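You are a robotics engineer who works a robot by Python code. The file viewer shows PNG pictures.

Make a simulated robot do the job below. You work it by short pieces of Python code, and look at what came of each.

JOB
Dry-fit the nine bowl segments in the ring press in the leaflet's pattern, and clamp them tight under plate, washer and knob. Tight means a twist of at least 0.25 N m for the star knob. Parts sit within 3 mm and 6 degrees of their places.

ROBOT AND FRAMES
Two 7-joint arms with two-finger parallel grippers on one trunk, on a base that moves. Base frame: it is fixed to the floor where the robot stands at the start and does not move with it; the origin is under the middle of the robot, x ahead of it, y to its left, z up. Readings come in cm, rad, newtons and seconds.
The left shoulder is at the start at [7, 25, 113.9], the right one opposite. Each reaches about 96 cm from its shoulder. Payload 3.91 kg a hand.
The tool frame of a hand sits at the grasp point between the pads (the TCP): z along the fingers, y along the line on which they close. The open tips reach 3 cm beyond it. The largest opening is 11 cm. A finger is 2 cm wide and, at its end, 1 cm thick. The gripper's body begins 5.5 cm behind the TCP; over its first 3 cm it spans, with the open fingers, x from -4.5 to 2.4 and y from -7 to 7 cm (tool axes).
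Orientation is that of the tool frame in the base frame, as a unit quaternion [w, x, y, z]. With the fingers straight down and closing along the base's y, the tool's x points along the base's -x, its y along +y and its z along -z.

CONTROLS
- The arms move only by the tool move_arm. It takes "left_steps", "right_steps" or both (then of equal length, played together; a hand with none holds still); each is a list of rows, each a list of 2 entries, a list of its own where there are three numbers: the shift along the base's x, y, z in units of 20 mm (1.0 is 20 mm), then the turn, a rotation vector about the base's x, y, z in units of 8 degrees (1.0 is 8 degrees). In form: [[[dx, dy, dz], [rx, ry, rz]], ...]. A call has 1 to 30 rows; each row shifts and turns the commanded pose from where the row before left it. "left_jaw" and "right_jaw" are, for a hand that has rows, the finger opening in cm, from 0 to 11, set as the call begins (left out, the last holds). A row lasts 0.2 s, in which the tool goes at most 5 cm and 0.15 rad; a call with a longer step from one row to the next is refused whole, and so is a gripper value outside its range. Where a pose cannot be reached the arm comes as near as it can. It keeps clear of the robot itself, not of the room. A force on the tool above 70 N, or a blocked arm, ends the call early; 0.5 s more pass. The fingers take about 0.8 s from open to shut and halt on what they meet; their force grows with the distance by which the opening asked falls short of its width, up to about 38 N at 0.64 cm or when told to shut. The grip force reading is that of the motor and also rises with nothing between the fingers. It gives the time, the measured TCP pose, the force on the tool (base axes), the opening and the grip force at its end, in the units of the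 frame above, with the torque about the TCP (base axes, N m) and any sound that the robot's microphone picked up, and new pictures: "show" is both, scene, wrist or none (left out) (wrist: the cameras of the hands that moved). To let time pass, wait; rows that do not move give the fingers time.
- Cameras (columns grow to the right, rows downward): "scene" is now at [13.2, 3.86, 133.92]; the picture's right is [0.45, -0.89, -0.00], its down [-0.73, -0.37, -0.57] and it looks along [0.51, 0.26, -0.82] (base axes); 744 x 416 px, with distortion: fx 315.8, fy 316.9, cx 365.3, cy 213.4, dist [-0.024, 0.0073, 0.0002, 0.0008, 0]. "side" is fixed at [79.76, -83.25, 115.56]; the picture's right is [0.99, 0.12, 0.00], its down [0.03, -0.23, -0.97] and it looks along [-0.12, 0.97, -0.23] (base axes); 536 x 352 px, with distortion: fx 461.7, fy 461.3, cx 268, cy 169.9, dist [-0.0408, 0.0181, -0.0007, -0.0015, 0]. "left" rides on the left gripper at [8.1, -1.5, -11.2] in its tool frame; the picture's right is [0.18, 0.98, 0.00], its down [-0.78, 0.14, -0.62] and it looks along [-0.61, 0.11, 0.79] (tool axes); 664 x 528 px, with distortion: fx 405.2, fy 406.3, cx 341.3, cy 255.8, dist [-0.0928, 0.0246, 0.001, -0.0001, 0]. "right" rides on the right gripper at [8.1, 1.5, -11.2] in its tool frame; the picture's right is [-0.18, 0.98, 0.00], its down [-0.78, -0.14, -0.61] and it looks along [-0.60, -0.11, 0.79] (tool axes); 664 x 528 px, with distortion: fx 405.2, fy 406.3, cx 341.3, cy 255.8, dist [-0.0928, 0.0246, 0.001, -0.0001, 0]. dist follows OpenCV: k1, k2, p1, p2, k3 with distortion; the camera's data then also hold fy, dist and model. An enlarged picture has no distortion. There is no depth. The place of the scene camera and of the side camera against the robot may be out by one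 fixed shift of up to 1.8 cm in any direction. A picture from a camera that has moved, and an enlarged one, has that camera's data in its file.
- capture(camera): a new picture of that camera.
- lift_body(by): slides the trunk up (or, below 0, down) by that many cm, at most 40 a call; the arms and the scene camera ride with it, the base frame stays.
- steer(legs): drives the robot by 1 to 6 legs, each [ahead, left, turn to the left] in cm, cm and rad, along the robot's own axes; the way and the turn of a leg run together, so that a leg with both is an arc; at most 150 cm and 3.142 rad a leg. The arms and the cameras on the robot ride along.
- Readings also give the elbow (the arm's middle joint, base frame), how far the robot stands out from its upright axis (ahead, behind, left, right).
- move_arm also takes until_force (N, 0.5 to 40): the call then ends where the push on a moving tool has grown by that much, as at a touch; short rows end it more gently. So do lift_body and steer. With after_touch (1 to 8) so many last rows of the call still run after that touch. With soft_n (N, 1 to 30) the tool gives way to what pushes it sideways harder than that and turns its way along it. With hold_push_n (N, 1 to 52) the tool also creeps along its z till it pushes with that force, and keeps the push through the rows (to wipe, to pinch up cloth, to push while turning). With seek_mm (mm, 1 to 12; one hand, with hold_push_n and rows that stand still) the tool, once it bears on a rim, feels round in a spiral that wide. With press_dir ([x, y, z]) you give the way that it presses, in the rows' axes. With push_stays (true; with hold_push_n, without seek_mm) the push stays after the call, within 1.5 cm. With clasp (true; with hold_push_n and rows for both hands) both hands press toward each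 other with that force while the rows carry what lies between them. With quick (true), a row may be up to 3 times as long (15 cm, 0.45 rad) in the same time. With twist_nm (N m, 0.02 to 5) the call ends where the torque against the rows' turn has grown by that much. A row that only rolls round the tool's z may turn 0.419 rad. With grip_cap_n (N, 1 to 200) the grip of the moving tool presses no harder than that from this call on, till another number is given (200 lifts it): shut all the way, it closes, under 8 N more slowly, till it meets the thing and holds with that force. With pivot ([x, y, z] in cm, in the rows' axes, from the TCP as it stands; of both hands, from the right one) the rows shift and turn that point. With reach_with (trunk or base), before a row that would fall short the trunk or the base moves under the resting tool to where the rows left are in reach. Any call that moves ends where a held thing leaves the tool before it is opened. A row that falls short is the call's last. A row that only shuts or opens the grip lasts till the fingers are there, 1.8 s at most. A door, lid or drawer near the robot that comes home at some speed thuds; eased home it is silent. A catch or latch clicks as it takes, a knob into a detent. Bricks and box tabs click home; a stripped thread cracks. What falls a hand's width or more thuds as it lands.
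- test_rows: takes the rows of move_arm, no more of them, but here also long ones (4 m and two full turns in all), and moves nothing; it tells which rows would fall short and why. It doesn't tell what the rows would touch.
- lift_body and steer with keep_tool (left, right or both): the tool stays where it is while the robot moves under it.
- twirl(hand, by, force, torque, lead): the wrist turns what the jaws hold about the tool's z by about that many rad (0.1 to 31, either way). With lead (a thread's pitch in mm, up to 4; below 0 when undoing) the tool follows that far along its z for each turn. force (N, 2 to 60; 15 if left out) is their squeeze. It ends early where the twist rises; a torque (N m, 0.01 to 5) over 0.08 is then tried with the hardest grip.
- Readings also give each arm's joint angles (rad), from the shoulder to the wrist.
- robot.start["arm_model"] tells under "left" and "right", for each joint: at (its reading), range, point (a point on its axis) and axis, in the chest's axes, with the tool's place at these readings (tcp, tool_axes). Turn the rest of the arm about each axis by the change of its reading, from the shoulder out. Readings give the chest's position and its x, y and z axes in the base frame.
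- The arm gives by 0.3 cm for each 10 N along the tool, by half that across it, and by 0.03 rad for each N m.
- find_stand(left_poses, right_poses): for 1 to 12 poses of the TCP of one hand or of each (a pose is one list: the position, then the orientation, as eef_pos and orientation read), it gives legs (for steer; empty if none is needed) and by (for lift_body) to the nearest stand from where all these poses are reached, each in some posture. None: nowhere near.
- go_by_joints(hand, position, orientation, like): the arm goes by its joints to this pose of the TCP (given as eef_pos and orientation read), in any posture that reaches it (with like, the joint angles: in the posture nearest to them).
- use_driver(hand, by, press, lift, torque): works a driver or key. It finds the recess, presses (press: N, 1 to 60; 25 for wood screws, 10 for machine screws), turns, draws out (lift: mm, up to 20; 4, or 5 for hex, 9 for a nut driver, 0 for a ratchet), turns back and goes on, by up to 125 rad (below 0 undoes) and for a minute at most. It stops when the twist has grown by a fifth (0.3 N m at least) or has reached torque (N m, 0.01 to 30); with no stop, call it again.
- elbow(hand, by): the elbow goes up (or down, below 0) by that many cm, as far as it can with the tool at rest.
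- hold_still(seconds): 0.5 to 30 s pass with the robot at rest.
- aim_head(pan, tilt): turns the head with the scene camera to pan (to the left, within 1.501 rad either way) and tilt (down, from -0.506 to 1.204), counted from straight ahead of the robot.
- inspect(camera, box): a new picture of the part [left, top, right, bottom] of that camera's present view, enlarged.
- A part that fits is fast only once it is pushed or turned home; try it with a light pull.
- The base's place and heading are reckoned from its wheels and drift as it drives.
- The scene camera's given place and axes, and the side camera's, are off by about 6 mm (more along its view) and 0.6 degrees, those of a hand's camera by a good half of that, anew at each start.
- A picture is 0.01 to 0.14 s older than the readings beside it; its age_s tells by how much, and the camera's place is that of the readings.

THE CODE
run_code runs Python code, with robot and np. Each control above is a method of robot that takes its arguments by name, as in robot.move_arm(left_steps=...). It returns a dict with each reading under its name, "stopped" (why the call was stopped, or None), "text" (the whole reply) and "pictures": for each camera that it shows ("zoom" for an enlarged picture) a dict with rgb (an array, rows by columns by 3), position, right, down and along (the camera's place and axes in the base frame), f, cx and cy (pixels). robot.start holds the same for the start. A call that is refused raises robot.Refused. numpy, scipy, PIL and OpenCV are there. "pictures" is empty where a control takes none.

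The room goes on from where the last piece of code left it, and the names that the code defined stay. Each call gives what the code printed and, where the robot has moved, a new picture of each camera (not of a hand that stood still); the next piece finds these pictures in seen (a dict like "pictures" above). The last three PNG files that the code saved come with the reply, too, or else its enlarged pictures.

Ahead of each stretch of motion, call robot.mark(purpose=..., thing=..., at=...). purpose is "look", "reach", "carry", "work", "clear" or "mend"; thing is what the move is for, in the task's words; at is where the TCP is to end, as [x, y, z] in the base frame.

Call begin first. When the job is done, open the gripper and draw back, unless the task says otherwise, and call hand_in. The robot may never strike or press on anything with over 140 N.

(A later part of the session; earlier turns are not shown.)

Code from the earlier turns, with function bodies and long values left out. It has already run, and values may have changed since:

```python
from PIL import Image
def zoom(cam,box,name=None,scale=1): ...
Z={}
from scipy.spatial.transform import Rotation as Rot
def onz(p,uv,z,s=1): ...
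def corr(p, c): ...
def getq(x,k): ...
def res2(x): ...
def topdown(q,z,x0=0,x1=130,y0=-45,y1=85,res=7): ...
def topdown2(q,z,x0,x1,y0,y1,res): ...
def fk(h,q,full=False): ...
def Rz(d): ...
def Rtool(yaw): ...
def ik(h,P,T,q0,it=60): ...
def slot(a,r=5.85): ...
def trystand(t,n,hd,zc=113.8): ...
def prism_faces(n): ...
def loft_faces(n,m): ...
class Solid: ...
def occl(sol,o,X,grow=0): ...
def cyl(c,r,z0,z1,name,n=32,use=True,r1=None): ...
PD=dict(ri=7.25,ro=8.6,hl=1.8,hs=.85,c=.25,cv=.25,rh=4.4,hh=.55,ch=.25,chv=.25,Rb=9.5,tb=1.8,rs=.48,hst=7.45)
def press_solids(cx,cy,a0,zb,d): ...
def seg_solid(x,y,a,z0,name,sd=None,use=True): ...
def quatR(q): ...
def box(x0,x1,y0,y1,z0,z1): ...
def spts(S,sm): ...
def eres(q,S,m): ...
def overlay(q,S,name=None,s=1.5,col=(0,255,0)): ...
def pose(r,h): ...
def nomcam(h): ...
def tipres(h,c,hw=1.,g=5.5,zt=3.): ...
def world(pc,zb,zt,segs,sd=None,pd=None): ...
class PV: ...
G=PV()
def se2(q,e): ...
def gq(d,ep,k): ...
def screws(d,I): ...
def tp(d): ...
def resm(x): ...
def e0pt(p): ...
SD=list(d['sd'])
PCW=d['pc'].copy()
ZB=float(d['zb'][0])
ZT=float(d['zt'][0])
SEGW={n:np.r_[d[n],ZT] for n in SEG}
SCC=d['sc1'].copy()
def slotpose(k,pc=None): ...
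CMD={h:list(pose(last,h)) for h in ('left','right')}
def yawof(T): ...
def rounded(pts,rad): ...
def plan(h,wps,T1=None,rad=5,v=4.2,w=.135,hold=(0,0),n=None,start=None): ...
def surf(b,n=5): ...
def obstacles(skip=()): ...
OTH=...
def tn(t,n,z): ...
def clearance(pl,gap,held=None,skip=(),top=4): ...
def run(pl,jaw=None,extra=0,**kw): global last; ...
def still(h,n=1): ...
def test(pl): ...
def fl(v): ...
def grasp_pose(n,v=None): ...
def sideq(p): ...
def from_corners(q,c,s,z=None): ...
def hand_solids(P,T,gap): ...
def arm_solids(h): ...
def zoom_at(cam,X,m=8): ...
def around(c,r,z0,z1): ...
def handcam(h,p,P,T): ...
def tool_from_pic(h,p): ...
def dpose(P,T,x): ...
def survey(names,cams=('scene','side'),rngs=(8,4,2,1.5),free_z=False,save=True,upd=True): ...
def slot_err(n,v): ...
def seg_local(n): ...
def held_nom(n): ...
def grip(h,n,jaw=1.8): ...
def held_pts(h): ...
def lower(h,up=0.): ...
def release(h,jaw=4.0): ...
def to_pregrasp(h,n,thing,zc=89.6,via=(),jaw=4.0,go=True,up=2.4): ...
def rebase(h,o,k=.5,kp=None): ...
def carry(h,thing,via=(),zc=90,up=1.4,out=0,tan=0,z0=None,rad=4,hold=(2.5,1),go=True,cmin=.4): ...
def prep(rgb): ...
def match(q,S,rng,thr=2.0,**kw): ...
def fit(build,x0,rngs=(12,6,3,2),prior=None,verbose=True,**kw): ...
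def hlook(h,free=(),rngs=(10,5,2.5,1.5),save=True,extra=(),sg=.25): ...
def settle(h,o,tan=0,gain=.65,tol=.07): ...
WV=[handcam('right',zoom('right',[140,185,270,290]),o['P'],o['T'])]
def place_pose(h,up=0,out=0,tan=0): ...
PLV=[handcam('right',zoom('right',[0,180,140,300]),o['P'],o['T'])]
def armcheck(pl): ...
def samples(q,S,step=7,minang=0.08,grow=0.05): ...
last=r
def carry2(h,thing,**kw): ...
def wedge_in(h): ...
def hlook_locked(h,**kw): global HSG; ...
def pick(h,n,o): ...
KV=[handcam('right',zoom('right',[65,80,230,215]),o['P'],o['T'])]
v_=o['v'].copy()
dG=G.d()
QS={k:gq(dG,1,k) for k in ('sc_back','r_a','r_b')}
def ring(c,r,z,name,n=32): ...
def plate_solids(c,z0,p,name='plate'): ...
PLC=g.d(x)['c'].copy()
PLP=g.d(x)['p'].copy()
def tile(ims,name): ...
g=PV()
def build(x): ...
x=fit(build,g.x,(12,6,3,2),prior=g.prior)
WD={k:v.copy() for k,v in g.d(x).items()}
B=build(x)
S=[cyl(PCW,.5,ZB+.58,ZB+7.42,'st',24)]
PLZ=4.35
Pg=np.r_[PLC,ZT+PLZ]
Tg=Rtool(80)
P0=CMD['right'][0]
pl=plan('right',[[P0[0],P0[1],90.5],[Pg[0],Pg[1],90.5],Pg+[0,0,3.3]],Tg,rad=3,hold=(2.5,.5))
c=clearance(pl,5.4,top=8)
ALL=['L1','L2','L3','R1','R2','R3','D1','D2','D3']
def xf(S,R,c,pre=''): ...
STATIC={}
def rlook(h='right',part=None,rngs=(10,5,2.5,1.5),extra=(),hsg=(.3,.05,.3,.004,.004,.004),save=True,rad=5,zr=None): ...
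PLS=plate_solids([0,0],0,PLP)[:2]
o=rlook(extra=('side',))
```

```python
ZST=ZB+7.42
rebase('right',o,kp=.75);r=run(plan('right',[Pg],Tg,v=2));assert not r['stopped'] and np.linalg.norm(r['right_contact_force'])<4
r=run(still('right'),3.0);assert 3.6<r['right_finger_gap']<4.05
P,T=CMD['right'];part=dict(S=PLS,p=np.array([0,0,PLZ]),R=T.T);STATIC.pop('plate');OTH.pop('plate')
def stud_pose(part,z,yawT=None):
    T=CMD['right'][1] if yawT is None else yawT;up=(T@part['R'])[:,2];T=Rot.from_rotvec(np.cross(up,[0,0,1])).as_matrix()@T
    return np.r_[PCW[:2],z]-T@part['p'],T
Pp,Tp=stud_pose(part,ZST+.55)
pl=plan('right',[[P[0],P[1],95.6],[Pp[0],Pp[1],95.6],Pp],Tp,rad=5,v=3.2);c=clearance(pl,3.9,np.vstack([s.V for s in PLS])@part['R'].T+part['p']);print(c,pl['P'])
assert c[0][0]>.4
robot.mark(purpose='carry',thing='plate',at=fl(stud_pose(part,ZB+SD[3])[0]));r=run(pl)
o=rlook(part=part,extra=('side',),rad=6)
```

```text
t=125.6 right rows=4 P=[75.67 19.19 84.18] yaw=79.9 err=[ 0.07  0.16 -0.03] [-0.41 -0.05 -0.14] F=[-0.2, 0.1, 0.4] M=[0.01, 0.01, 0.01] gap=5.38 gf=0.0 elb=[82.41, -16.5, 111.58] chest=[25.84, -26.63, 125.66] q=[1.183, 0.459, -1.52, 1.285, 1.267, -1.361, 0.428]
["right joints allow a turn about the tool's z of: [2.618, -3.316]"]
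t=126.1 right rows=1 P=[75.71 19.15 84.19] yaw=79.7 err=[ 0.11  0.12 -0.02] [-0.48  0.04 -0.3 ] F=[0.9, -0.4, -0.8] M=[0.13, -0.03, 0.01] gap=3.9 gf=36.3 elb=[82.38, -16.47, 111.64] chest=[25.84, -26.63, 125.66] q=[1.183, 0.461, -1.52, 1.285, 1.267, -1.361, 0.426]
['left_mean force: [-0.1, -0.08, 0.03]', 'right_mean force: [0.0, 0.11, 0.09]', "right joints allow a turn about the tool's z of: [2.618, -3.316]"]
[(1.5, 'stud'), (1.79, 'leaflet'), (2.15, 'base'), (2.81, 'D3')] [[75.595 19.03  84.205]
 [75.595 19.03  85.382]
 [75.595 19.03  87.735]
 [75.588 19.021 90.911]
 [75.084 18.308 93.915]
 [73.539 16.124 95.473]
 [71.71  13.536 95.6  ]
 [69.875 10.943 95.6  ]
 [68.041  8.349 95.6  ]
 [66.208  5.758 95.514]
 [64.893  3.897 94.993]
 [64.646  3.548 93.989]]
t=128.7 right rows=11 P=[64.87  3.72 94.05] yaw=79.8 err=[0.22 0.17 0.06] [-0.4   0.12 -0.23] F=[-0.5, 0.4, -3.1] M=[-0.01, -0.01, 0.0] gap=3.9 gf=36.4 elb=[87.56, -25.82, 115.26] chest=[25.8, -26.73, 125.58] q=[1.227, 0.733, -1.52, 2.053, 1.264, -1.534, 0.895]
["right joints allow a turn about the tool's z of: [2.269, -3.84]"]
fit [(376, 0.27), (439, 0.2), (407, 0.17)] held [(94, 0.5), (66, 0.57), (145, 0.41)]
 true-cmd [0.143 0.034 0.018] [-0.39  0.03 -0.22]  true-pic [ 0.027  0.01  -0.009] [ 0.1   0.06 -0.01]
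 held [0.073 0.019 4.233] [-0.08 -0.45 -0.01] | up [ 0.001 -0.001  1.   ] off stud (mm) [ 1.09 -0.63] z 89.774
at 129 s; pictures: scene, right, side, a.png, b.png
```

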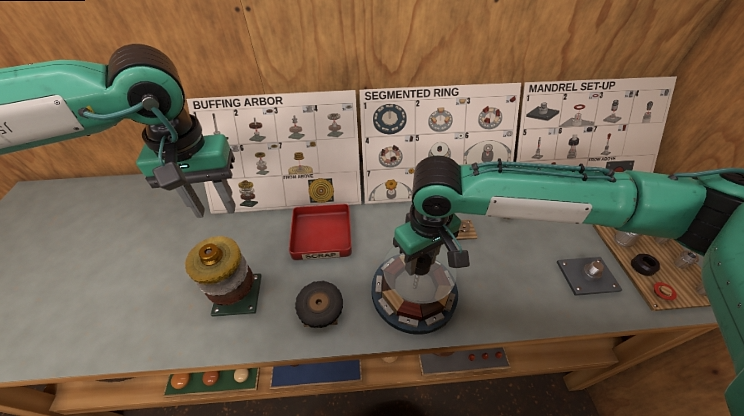

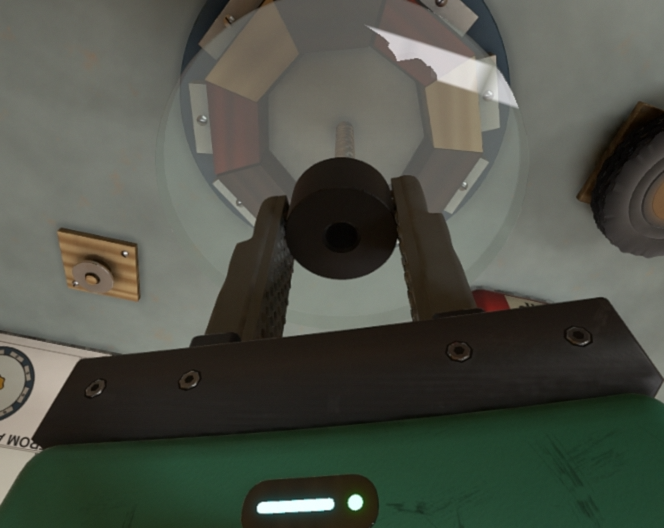

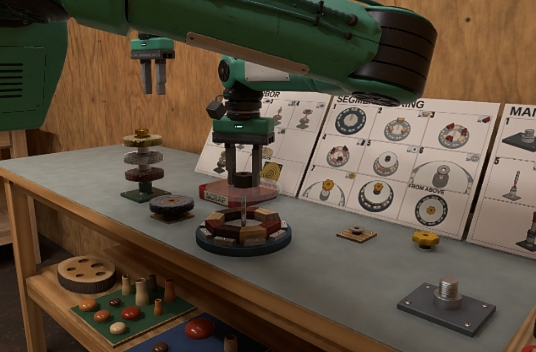

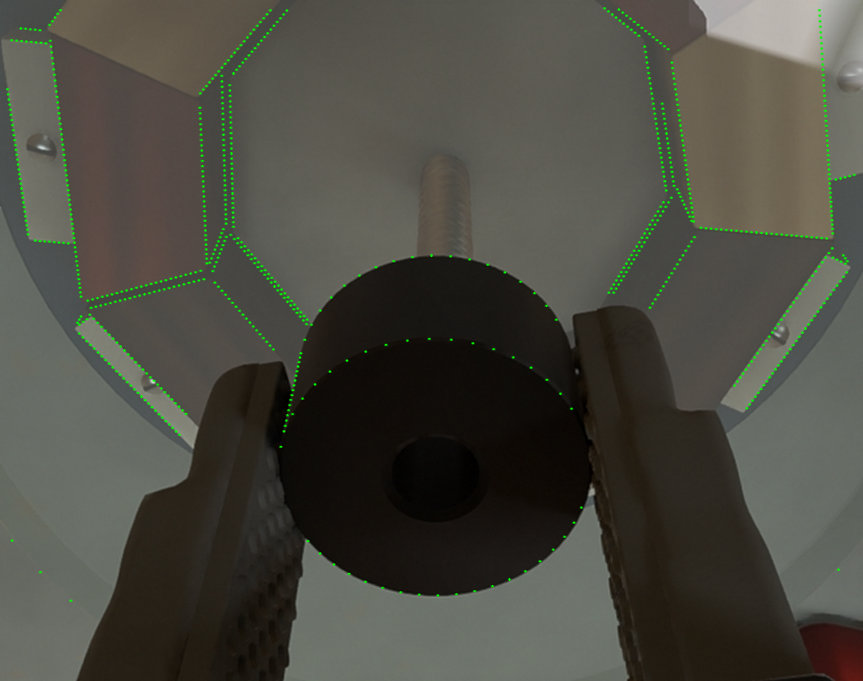

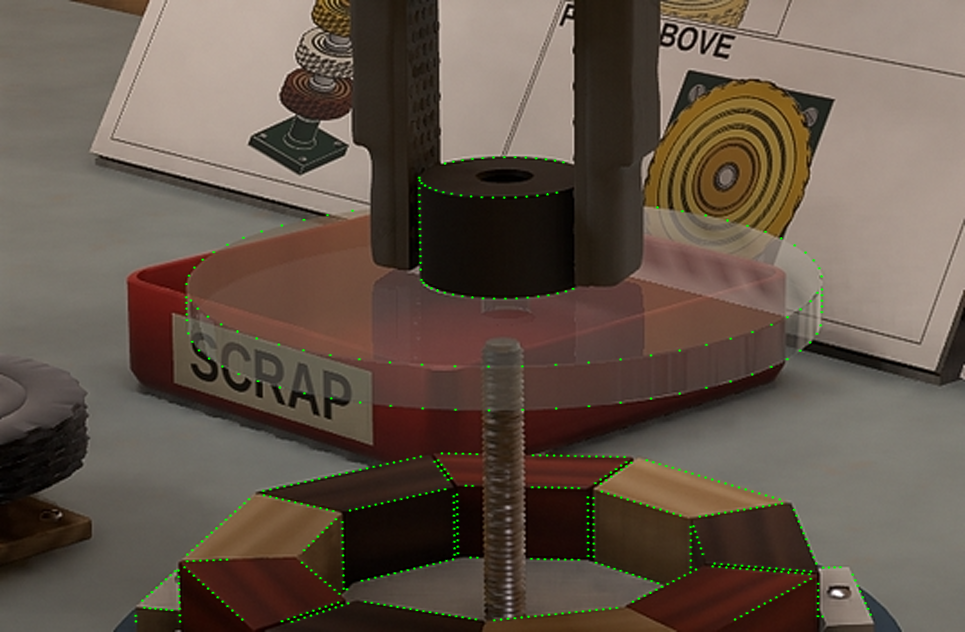

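```python
def onto_stud(o,zend,gain=.7,zc=None,**kw):
    P=CMD['right'][0];dxy=(PCW[:2]-o['c'][:2])*gain;z=o['c'][2]
    W=[P+np.r_[dxy,min(-.1,ZST+.3-z)],P+np.r_[dxy,zend-z]]
    return run(plan('right',W,rad=.1,v=kw.pop('v',.45)),**kw)
r=onto_stud(o,ZB+SD[3]-.08,until_force=8)
o=rlook(part=part,extra=('side',),rad=6)
```

```text
STOPPED: stopped in row 15 (right hand): the force on the tool changed by as much as was asked; the commanded pose now lies on the row's line, as far along as the tool got
t=132.6 right rows=15 P=[64.87  3.8  88.37] yaw=79.8 err=[0.3  0.21 0.21] [-0.4   0.12 -0.23] F=[1.0, -1.2, -1.0] M=[-0.02, 0.01, 0.01] gap=3.9 gf=36.5 elb=[86.72, -25.78, 112.61] chest=[25.78, -26.77, 125.57] q=[1.141, 0.712, -1.562, 1.988, 1.164, -1.461, 0.874]
["right joints allow a turn about the tool's z of: [2.443, -4.014]", "stopped in row 15 (right hand): the force on the tool changed by as much as was asked; the commanded pose now lies on the row's line, as far along as the tool got"]
fit [(436, 0.35), (404, 0.42), (549, 0.24)] held [(92, 0.44), (58, 0.51), (119, 0.38)]
 true-cmd [-0.193 -0.08  -0.032] [-0.1  -0.09  0.02]  true-pic [ 0.013 -0.047 -0.092] [-0.11  0.07 -0.1 ]
 held [0.048 0.008 4.281] [ 0.01 -0.05 -0.01] | up [ 0. -0.  1.] off stud (mm) [0.13 0.89] z 84.058
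at 133 s; pictures: scene, right, side, a.png, b.png
```

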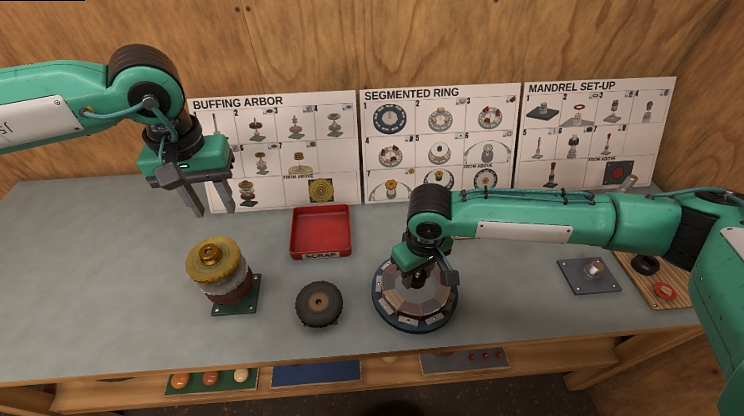

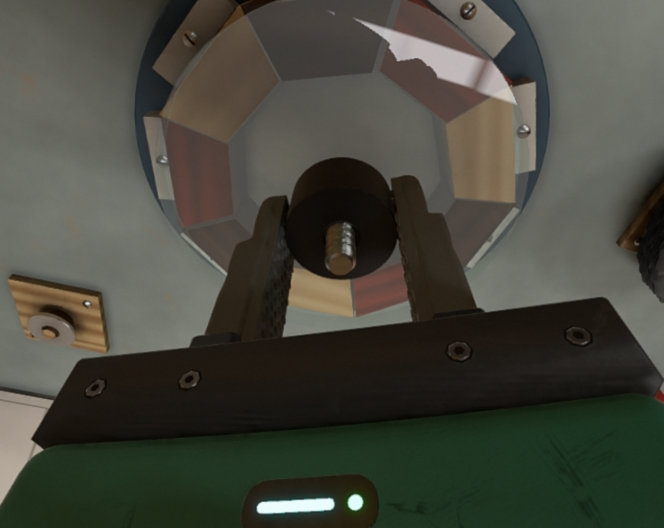

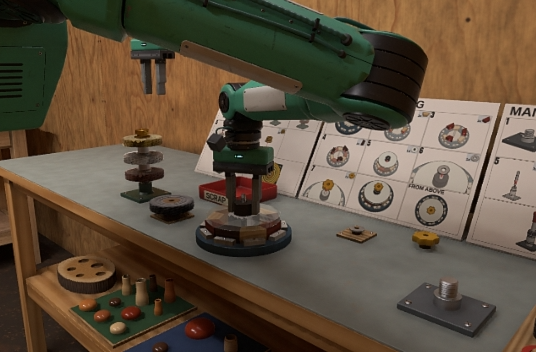

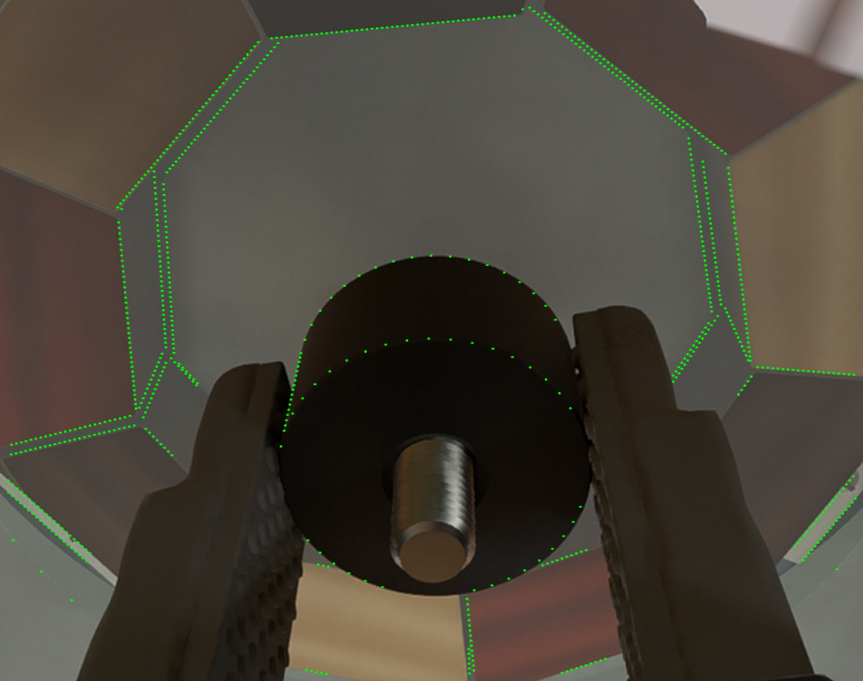

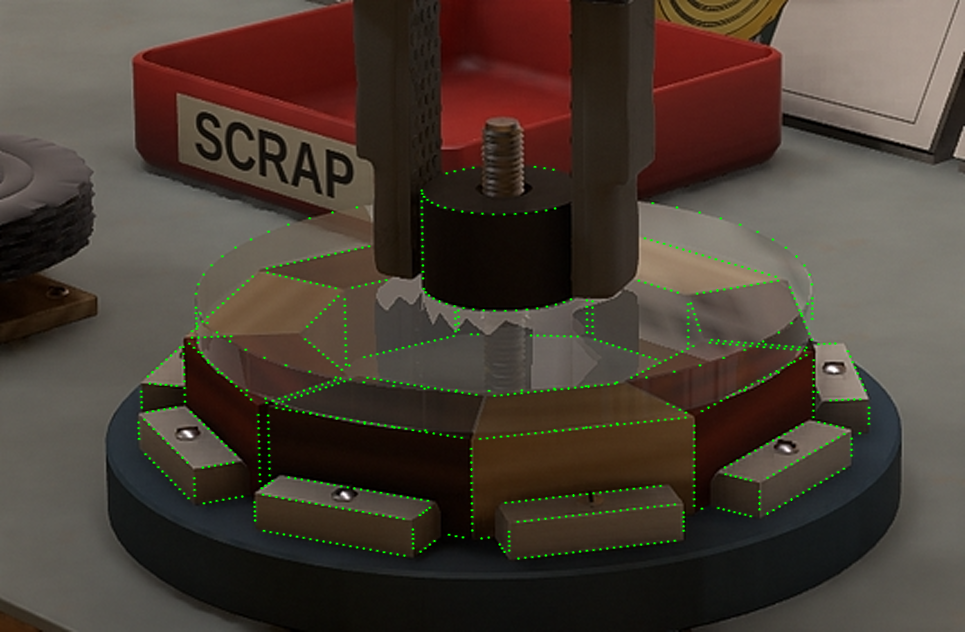

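```python
rebase('right',o,kp=1,k=1);PLW=np.r_[o['c'][:2],ZB+SD[3]]
robot.mark(purpose='clear',thing='plate',at=fl(CMD['right'][0]+[0,0,5]))
r=run(still('right'),5.0);STATIC['plate']=xf(PLS,np.eye(3),PLW);OTH['plate']=(PLW,2.0,PLW[2],PLW[2]+3.4);OTH['disc']=(PLW,7.6,PLW[2],PLW[2]+.98)
WC=np.r_[WD['c'],81.32];WS=[cyl(np.zeros(2),1.59,0,.25,'washer',64)]
STATIC['washer']=xf(WS,np.eye(3),WC)
WZ=2.78;Pg=WC+[0,0,WZ];Tg=Rtool(90);P0=CMD['right'][0]
pl=plan('right',[[P0[0],P0[1],94.3],[74,5.3,94.3],[Pg[0],Pg[1],90],Pg+[0,0,1.8]],Tg,rad=3,hold=(4,.5));c=clearance(pl,5,top=8);print(c)
assert c[0][0]>.45
robot.mark(purpose='reach',thing='washer',at=fl(Pg));r=run(pl)
o=rlook(extra=('side',),rad=4,zr=(80,85))
```

```text
t=133.2 right rows=1 P=[64.84  3.83 88.39] yaw=79.8 err=[0.16 0.11 0.05] [-0.06  0.11 -0.02] F=[0.1, -0.9, -0.5] M=[-0.05, -0.01, 0.04] gap=5.04 gf=0.1 elb=[86.72, -25.78, 112.61] chest=[25.76, -26.74, 125.58] q=[1.141, 0.712, -1.562, 1.986, 1.166, -1.461, 0.874]
['left_mean force: [0.38, -0.06, -0.36]', 'right_mean force: [0.72, -0.49, 0.12]', "right joints allow a turn about the tool's z of: [2.443, -4.014]"]
[(0.49, 'plate'), (0.68, 'disc'), (1.0, 'washer'), (1.08, 'stud'), (1.66, 'D3'), (1.66, 'L2'), (1.67, 'R3'), (1.68, 'D2')]
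t=135.8 right rows=10 P=[87.35  7.76 85.87] yaw=-270.0 err=[ 0.13 -0.01 -0.03] [0.24 0.08 0.  ] F=[-0.3, 0.1, -0.3] M=[0.01, 0.02, 0.0] gap=5.04 gf=0.1 elb=[88.13, -28.77, 114.6] chest=[25.81, -26.76, 125.54] q=[1.178, 0.801, -1.501, 1.459, 1.319, -1.323, 0.079]
["right joints allow a turn about the tool's z of: [2.967, -2.967]"]
fit [(86, 0.75), (80, 0.34), (94, 0.54)] held [None, None, None]
 true-cmd [-0.027 -0.104 -0.029] [0.18 0.11 0.12]  true-pic [-0.056  0.045 -0.034] [-0.02  0.02  0.  ]
at 136 s; pictures: scene, right, side, a.png, b.png
```

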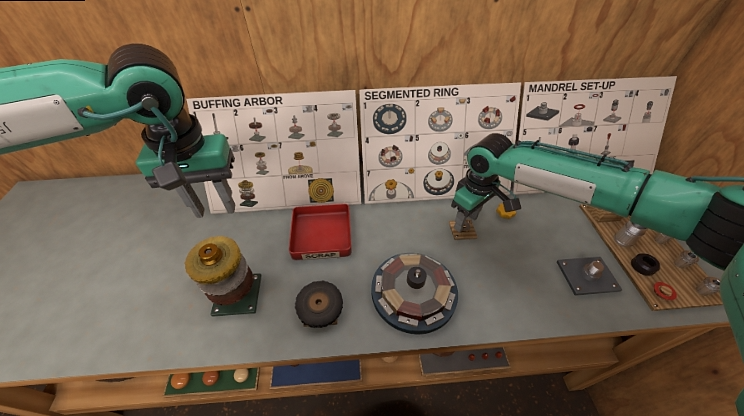

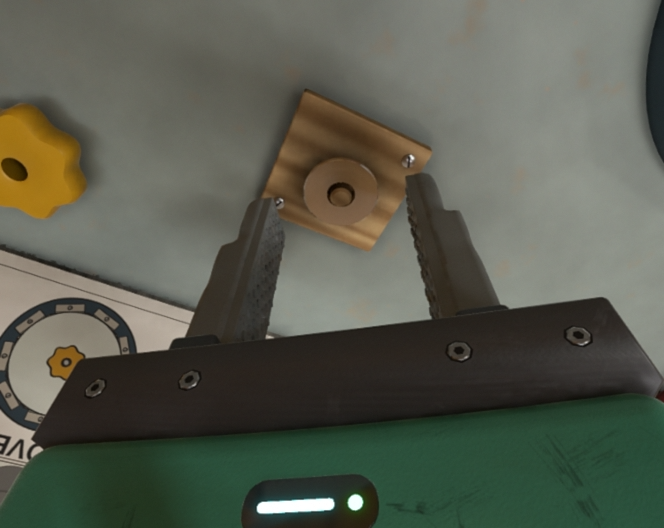

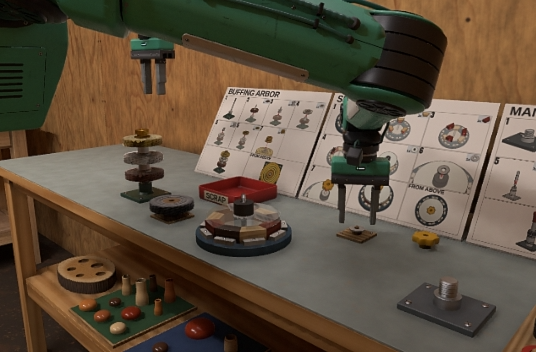

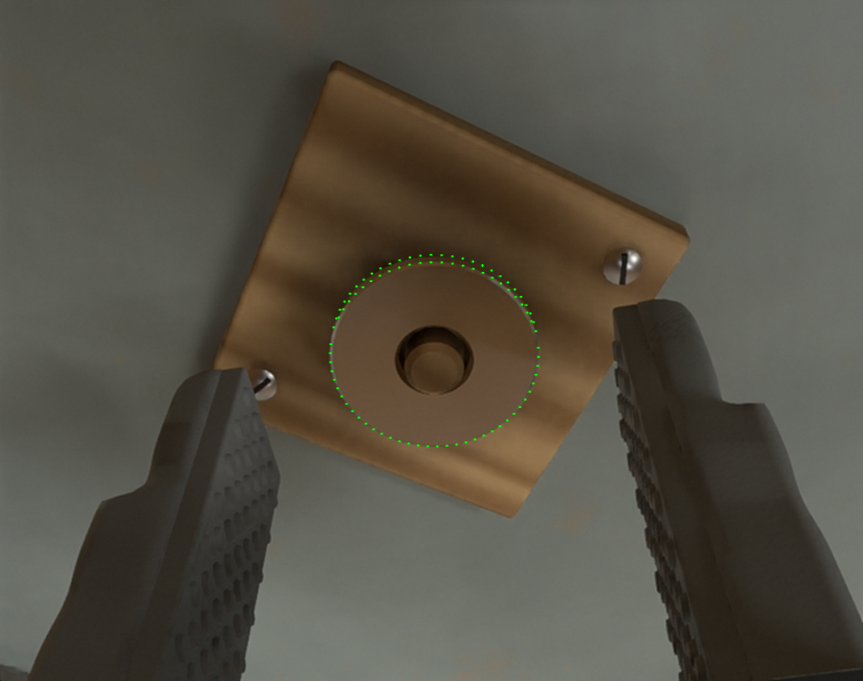

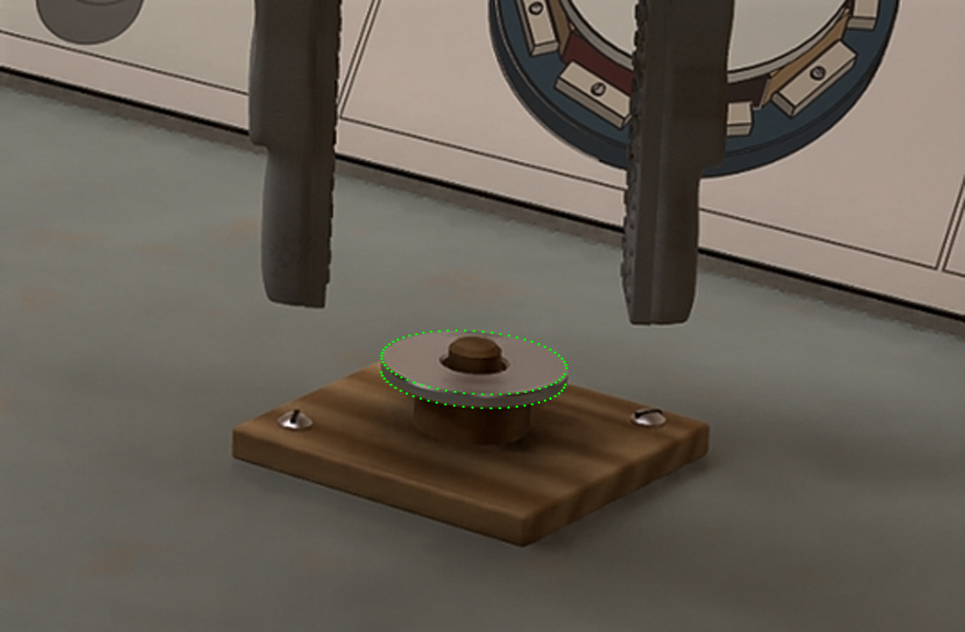

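```python
rebase('right',o,kp=.7);r=run(plan('right',[Pg],Tg,v=1.2),4.2);assert not r['stopped'] and np.linalg.norm(r['right_contact_force'])<4
o=rlook(save=False)
if np.abs(o['P']-Pg).max()<.14:
    r=run(still('right'),2.65);STATIC.pop('washer')
    part=dict(S=WS,p=o['T'].T@(WC-o['P'])*[1,0,1],R=o['T'].T)
    o2=rlook(part=part,extra=('side',),rad=3,zr=(80,84),hsg=(.1,.05,.05,.01,.01,.001))
```

```text
t=137.6 right rows=4 P=[87.27  7.95 84.09] yaw=-270.0 err=[ 0.05  0.18 -0.01] [0.24 0.24 0.  ] F=[0.1, 0.6, -0.1] M=[0.0, -0.01, -0.01] gap=4.23 gf=0.1 elb=[87.66, -28.49, 113.88] chest=[25.82, -26.75, 125.54] q=[1.154, 0.784, -1.504, 1.428, 1.306, -1.299, 0.068]
["right joints allow a turn about the tool's z of: [2.967, -2.967]"]
fit [(81, 0.66), (89, 0.73)] held [None, None]
 true-cmd [-0.021 -0.063  0.14 ] [0.09 0.16 0.12]  true-pic [-0.166 -0.204  0.034] [-0.06 -0.05 -0.  ]
t=138.7 right rows=1 P=[87.28  7.95 84.07] yaw=-269.8 err=[ 0.06  0.18 -0.03] [0.16 0.32 0.16] F=[-0.5, 0.2, 0.6] M=[0.01, -0.02, -0.02] gap=3.1 gf=22.2 elb=[87.87, -28.17, 113.91] chest=[25.81, -26.75, 125.54] q=[1.154, 0.782, -1.503, 1.426, 1.307, -1.299, 0.066]
['left_mean force: [0.02, -0.04, 0.13]', 'right_mean force: [-0.34, -0.12, -0.13]', "right joints allow a turn about the tool's z of: [2.967, -2.967]"]
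fit [(60, 0.76), (66, 0.56), (67, 0.23)] held [(60, 0.76), (66, 0.56), (67, 0.23)]
 true-cmd [ 0.02   0.271 -0.053] [-0.03  0.32  0.12]  true-pic [-0.129  0.129 -0.132] [-0.07  0.02  0.  ]
 held [-0.043  0.023  2.829] [-0.95  0.35  0.  ] | up [0.019 0.008 1.   ] off stud (mm) [225.54  45.32] z 81.219
at 139 s; pictures: scene, right, side, a.png, b.png
```

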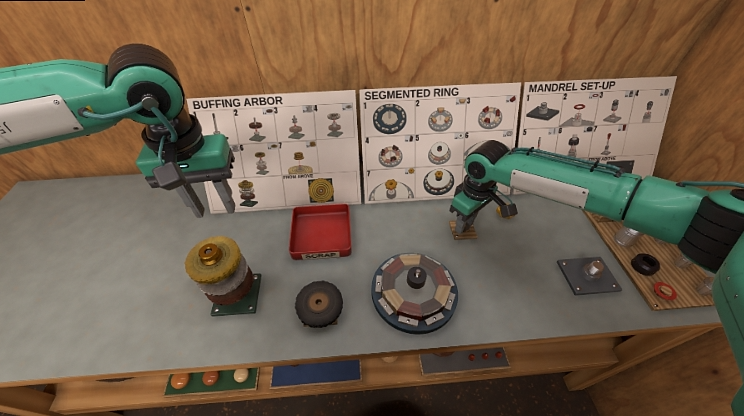

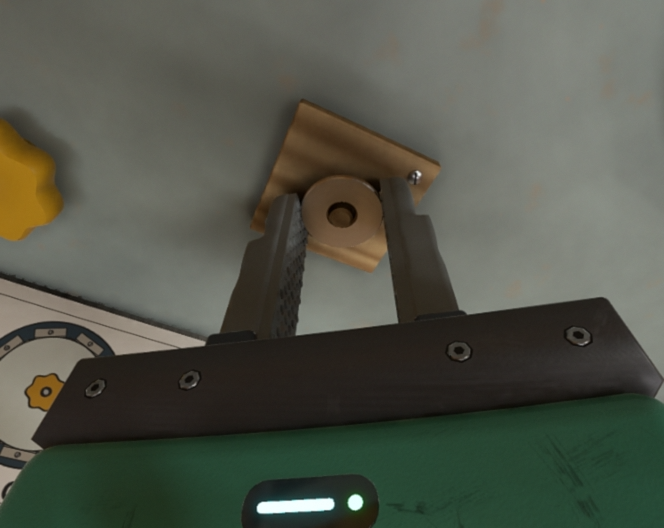

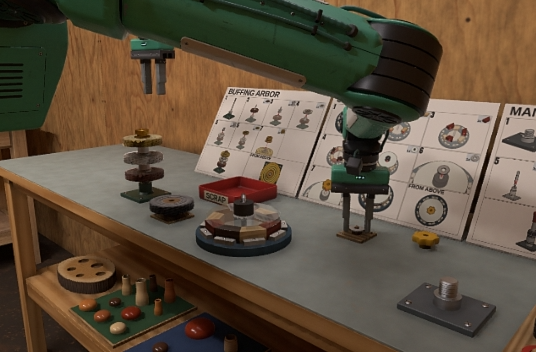

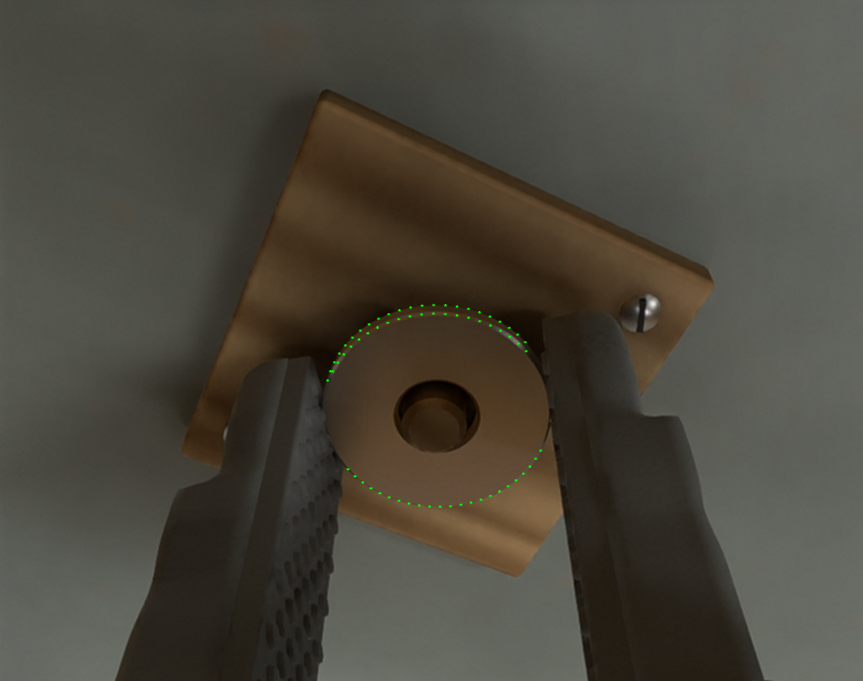

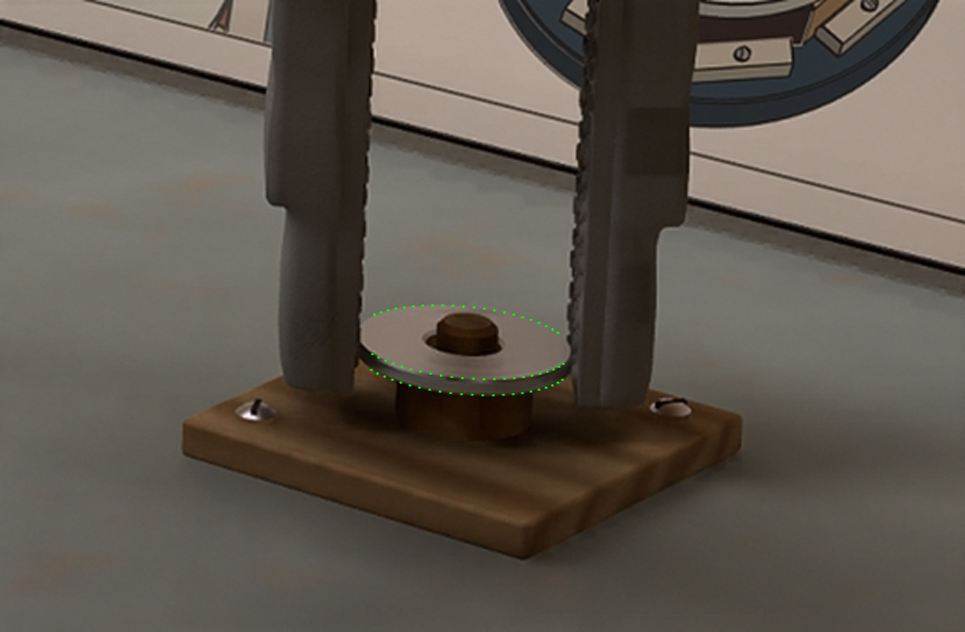

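```python
P,T=CMD['right'];part['R']=T.T;part['p']=np.array([-.03,.02,2.8])
Pp,Tp=stud_pose(part,ZST+.6,Rtool(90))
pl=plan('right',[[P[0],P[1],89],[71,4.7,94],[Pp[0],Pp[1],94],Pp],Tp,rad=3,v=3.2);c=clearance(pl,3.1,WS[0].V@part['R'].T+part['p'],skip=('washer',));print(c,pl['P'])
assert c[0][0]>.4
robot.mark(purpose='carry',thing='washer',at=fl(stud_pose(part,PLW[2]+3.65)[0]));r=run(pl)
STATIC['studtop']=[ring(PCW[:2],.39,ZST+.0,'studtop',24)];PD['hst']=7.3
o=rlook(part=part,extra=('side',),rad=4,zr=(84,92),hsg=(.1,.05,.1,.005,.03,.001))
```

```text
[(0.88, 'stud'), (2.07, 'plate'), (3.81, 'disc'), (4.03, 'R3')] [[87.219  7.769 84.1  ]
 [87.219  7.769 85.25 ]
 [86.992  7.726 87.527]
 [84.925  7.334 89.674]
 [82.014  6.784 90.605]
 [79.093  6.231 91.505]
 [76.172  5.679 92.405]
 [73.249  5.126 93.296]
 [70.253  4.562 93.876]
 [67.205  3.992 93.994]
 [65.021  3.585 93.514]
 [64.666  3.518 92.489]]
t=141.4 right rows=11 P=[64.61  3.68 92.46] yaw=-269.8 err=[-0.06  0.16 -0.03] [0.16 0.32 0.16] F=[-0.7, -0.9, -0.1] M=[0.03, -0.02, -0.02] gap=3.1 gf=22.8 elb=[87.52, -25.96, 114.74] chest=[25.78, -26.76, 125.6] q=[1.206, 0.731, -1.532, 2.044, 1.234, -1.506, 0.716]
["right joints allow a turn about the tool's z of: [2.443, -3.665]"]
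fit [(473, 0.31), (575, 0.32), (580, 0.37)] held [(67, 0.42), (64, 0.66), (62, 0.16)]
 true-cmd [-0.002  0.118  0.119] [-0.05  0.34  0.05]  true-pic [ 0.034 -0.027  0.118] [-0.16  0.06 -0.07]
 held [0.003 0.036 2.766] [-0.48  0.35  0.  ] | up [0.014 0.007 1.   ] off stud (mm) [-0.34  0.82] z 89.842
at 141 s; pictures: scene, right, side, a.png, b.png
```

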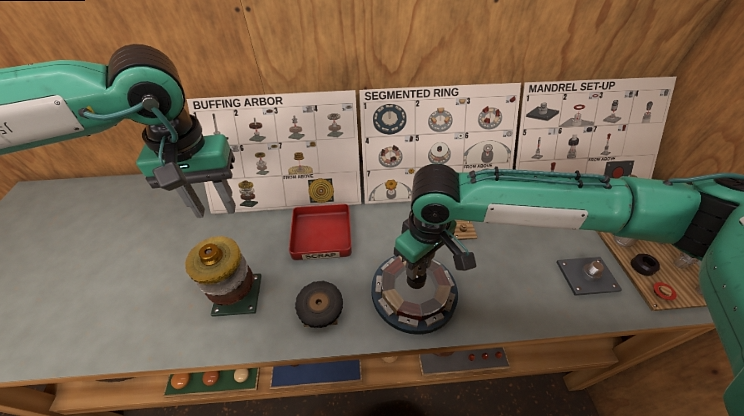

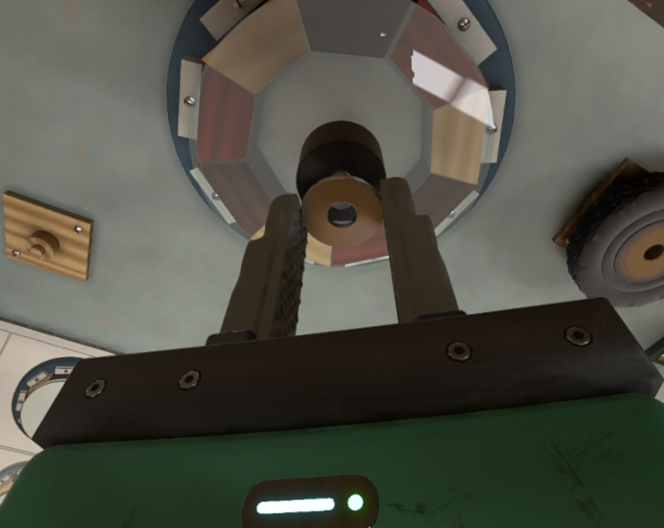

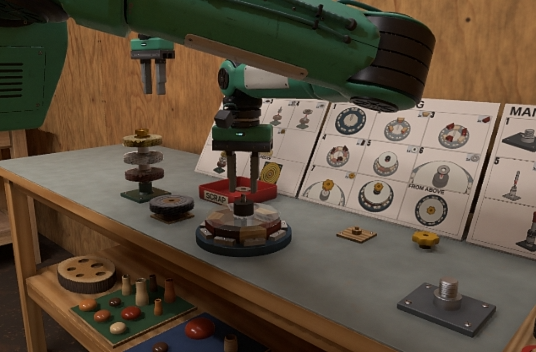

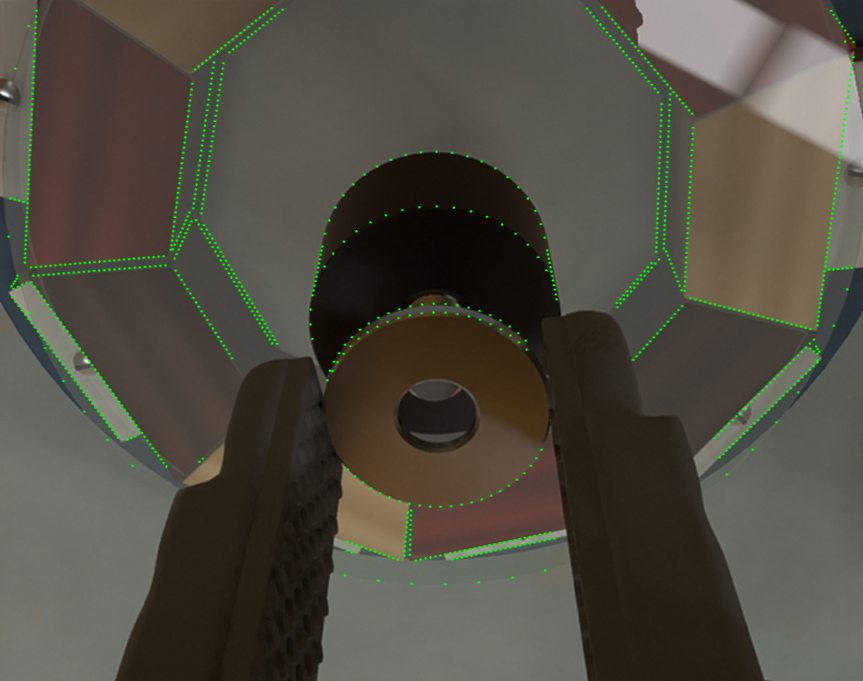

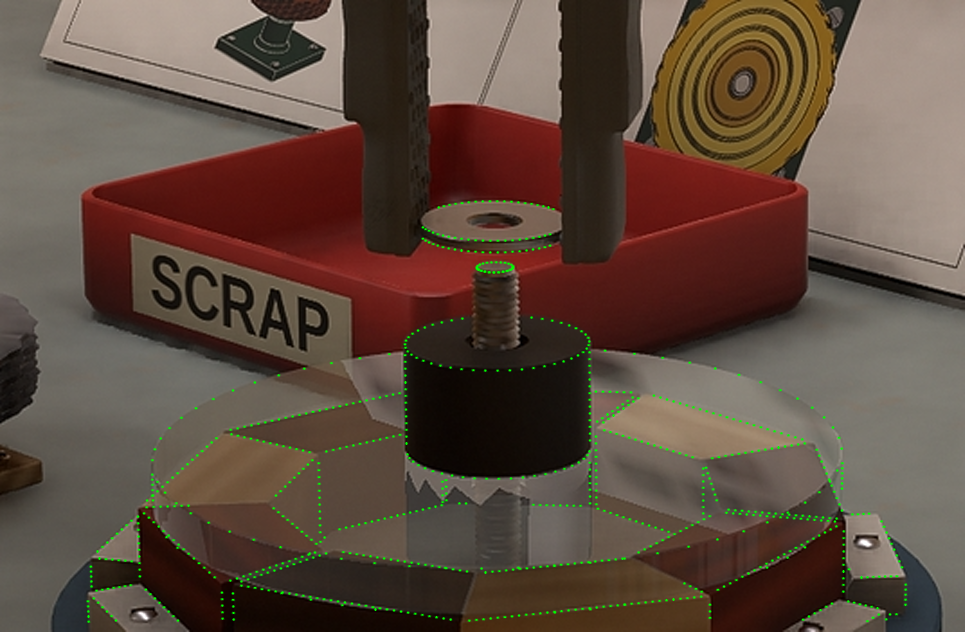

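```python
r=onto_stud(o,87.74,gain=.7,until_force=4,v=.4)
o=rlook(part=part,extra=('side',),rad=4,zr=(84,92),hsg=(.03,.02,.03,.005,.03,.001))
```

```text
t=143.3 right rows=8 P=[64.79  3.51 90.66] yaw=-269.8 err=[0.1  0.05 0.27] [0.16 0.16 0.16] F=[0.5, -1.1, 8.3] M=[-0.11, -0.16, -0.02] gap=3.1 gf=22.3 elb=[87.25, -25.86, 113.7] chest=[25.75, -26.76, 125.61] q=[1.175, 0.73, -1.548, 2.025, 1.197, -1.48, 0.707]
["right joints allow a turn about the tool's z of: [2.618, -3.84]"]
fit [(518, 0.39), (562, 0.41), (552, 0.33)] held [(65, 0.63), (64, 0.24), (54, 0.32)]
 true-cmd [ 0.022 -0.002  0.214] [0.25 0.19 0.05]  true-pic [ 0.042 -0.023 -0.05 ] [ 0.19 -0.1  -0.06]
 held [-0.012  0.028  2.768] [-0.24  0.52  0.  ] | up [0.016 0.011 1.   ] off stud (mm) [ 0.29 -0.65] z 87.834
at 143 s; pictures: scene, right, side, a.png, b.png
```

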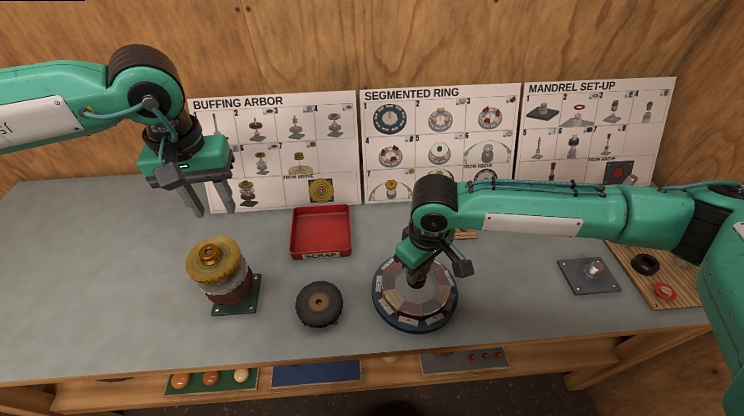

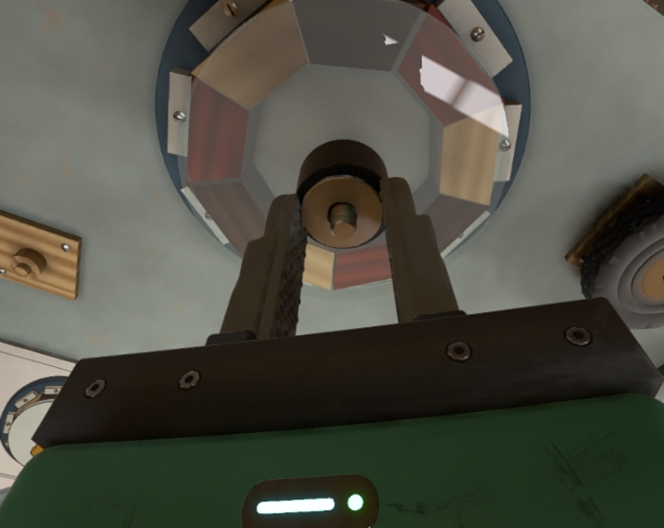

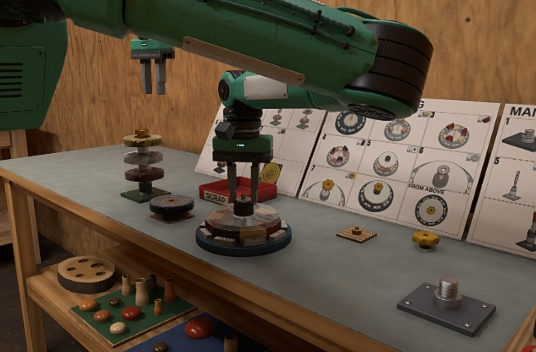

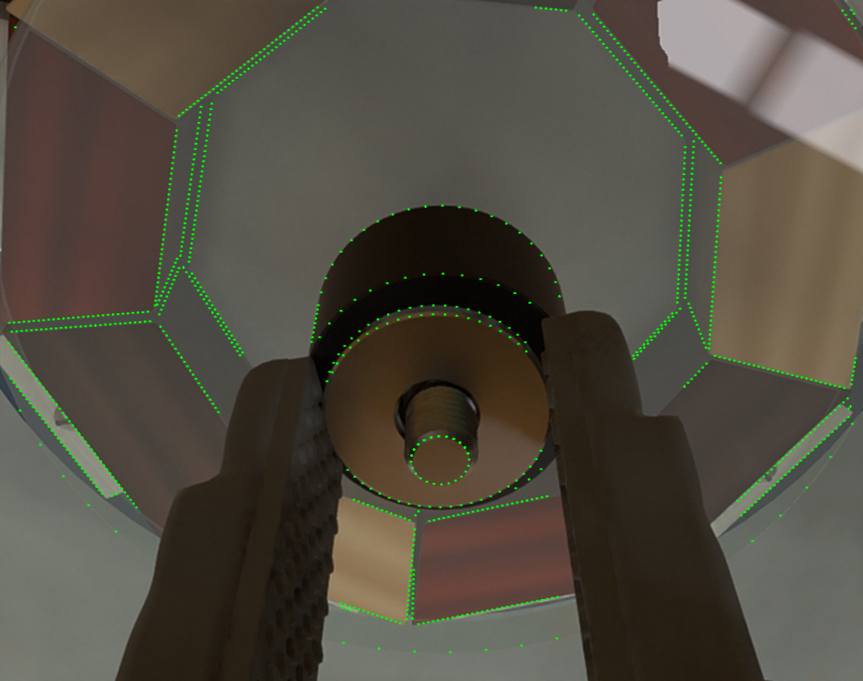

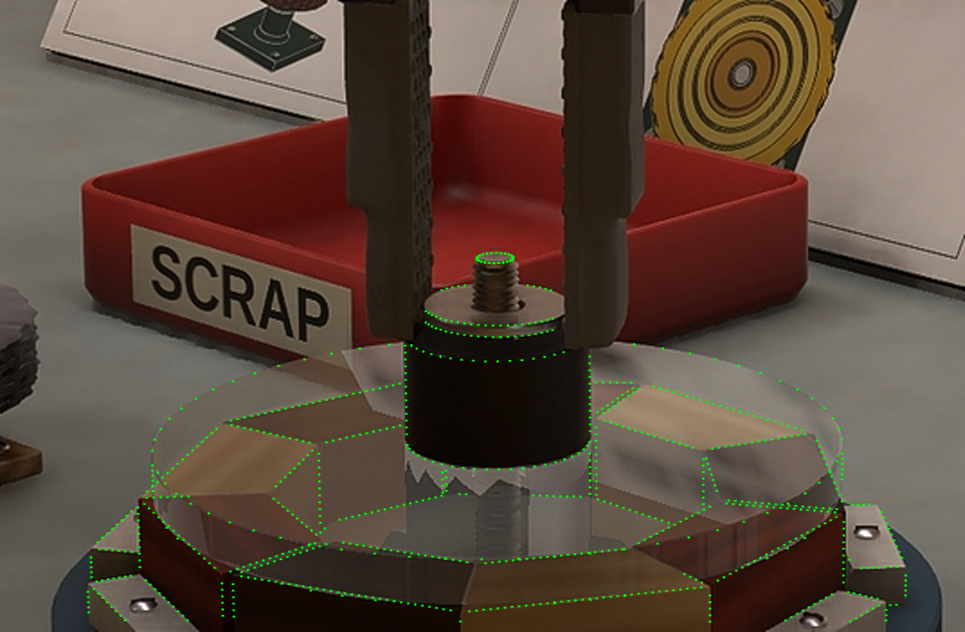

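```python
robot.mark(purpose='clear',thing='washer',at=fl(CMD['right'][0]+[0,0,4]))
r=run(plan('right',[CMD['right'][0]+[0,0,.25]],n=1),4.2,extra=2)
QS['si_k2']=sideq(zoom('side',[405,222,450,252]));QS['sc_k2']=corr(zoom('scene',[480,195,534,225]),SCC)
q=sideq(zoom('side',[218,188,272,223]))
tile([overlay(QS['si_k2'],[],s=1.5),overlay(q,[],s=1.5)],'a.png')
tile([overlay(QS['sc_k2'],[],s=1)],'b.png')
for z in (82.2,82.3,82.4): print(onz(KV[0],(325,309),z))
```

```text
t=144.0 right rows=1 P=[64.94  3.6  90.77] yaw=-270.0 err=[0.25 0.14 0.13] [0.08 0.08 0.  ] F=[0.3, -0.3, -0.7] M=[0.0, 0.0, 0.01] gap=4.22 gf=0.0 elb=[86.77, -26.13, 113.75] chest=[25.76, -26.75, 125.6] q=[1.178, 0.728, -1.546, 2.023, 1.201, -1.484, 0.707]
['left_mean force: [0.08, 0.01, 0.06]', 'right_mean force: [0.55, -0.08, 0.05]', "right joints allow a turn about the tool's z of: [2.618, -3.84]"]
[100.082   3.744  82.2  ]
[100.066   3.675  82.3  ]
[100.05    3.607  82.4  ]
at 144 s; pictures: scene, right, side, a.png, b.png
```

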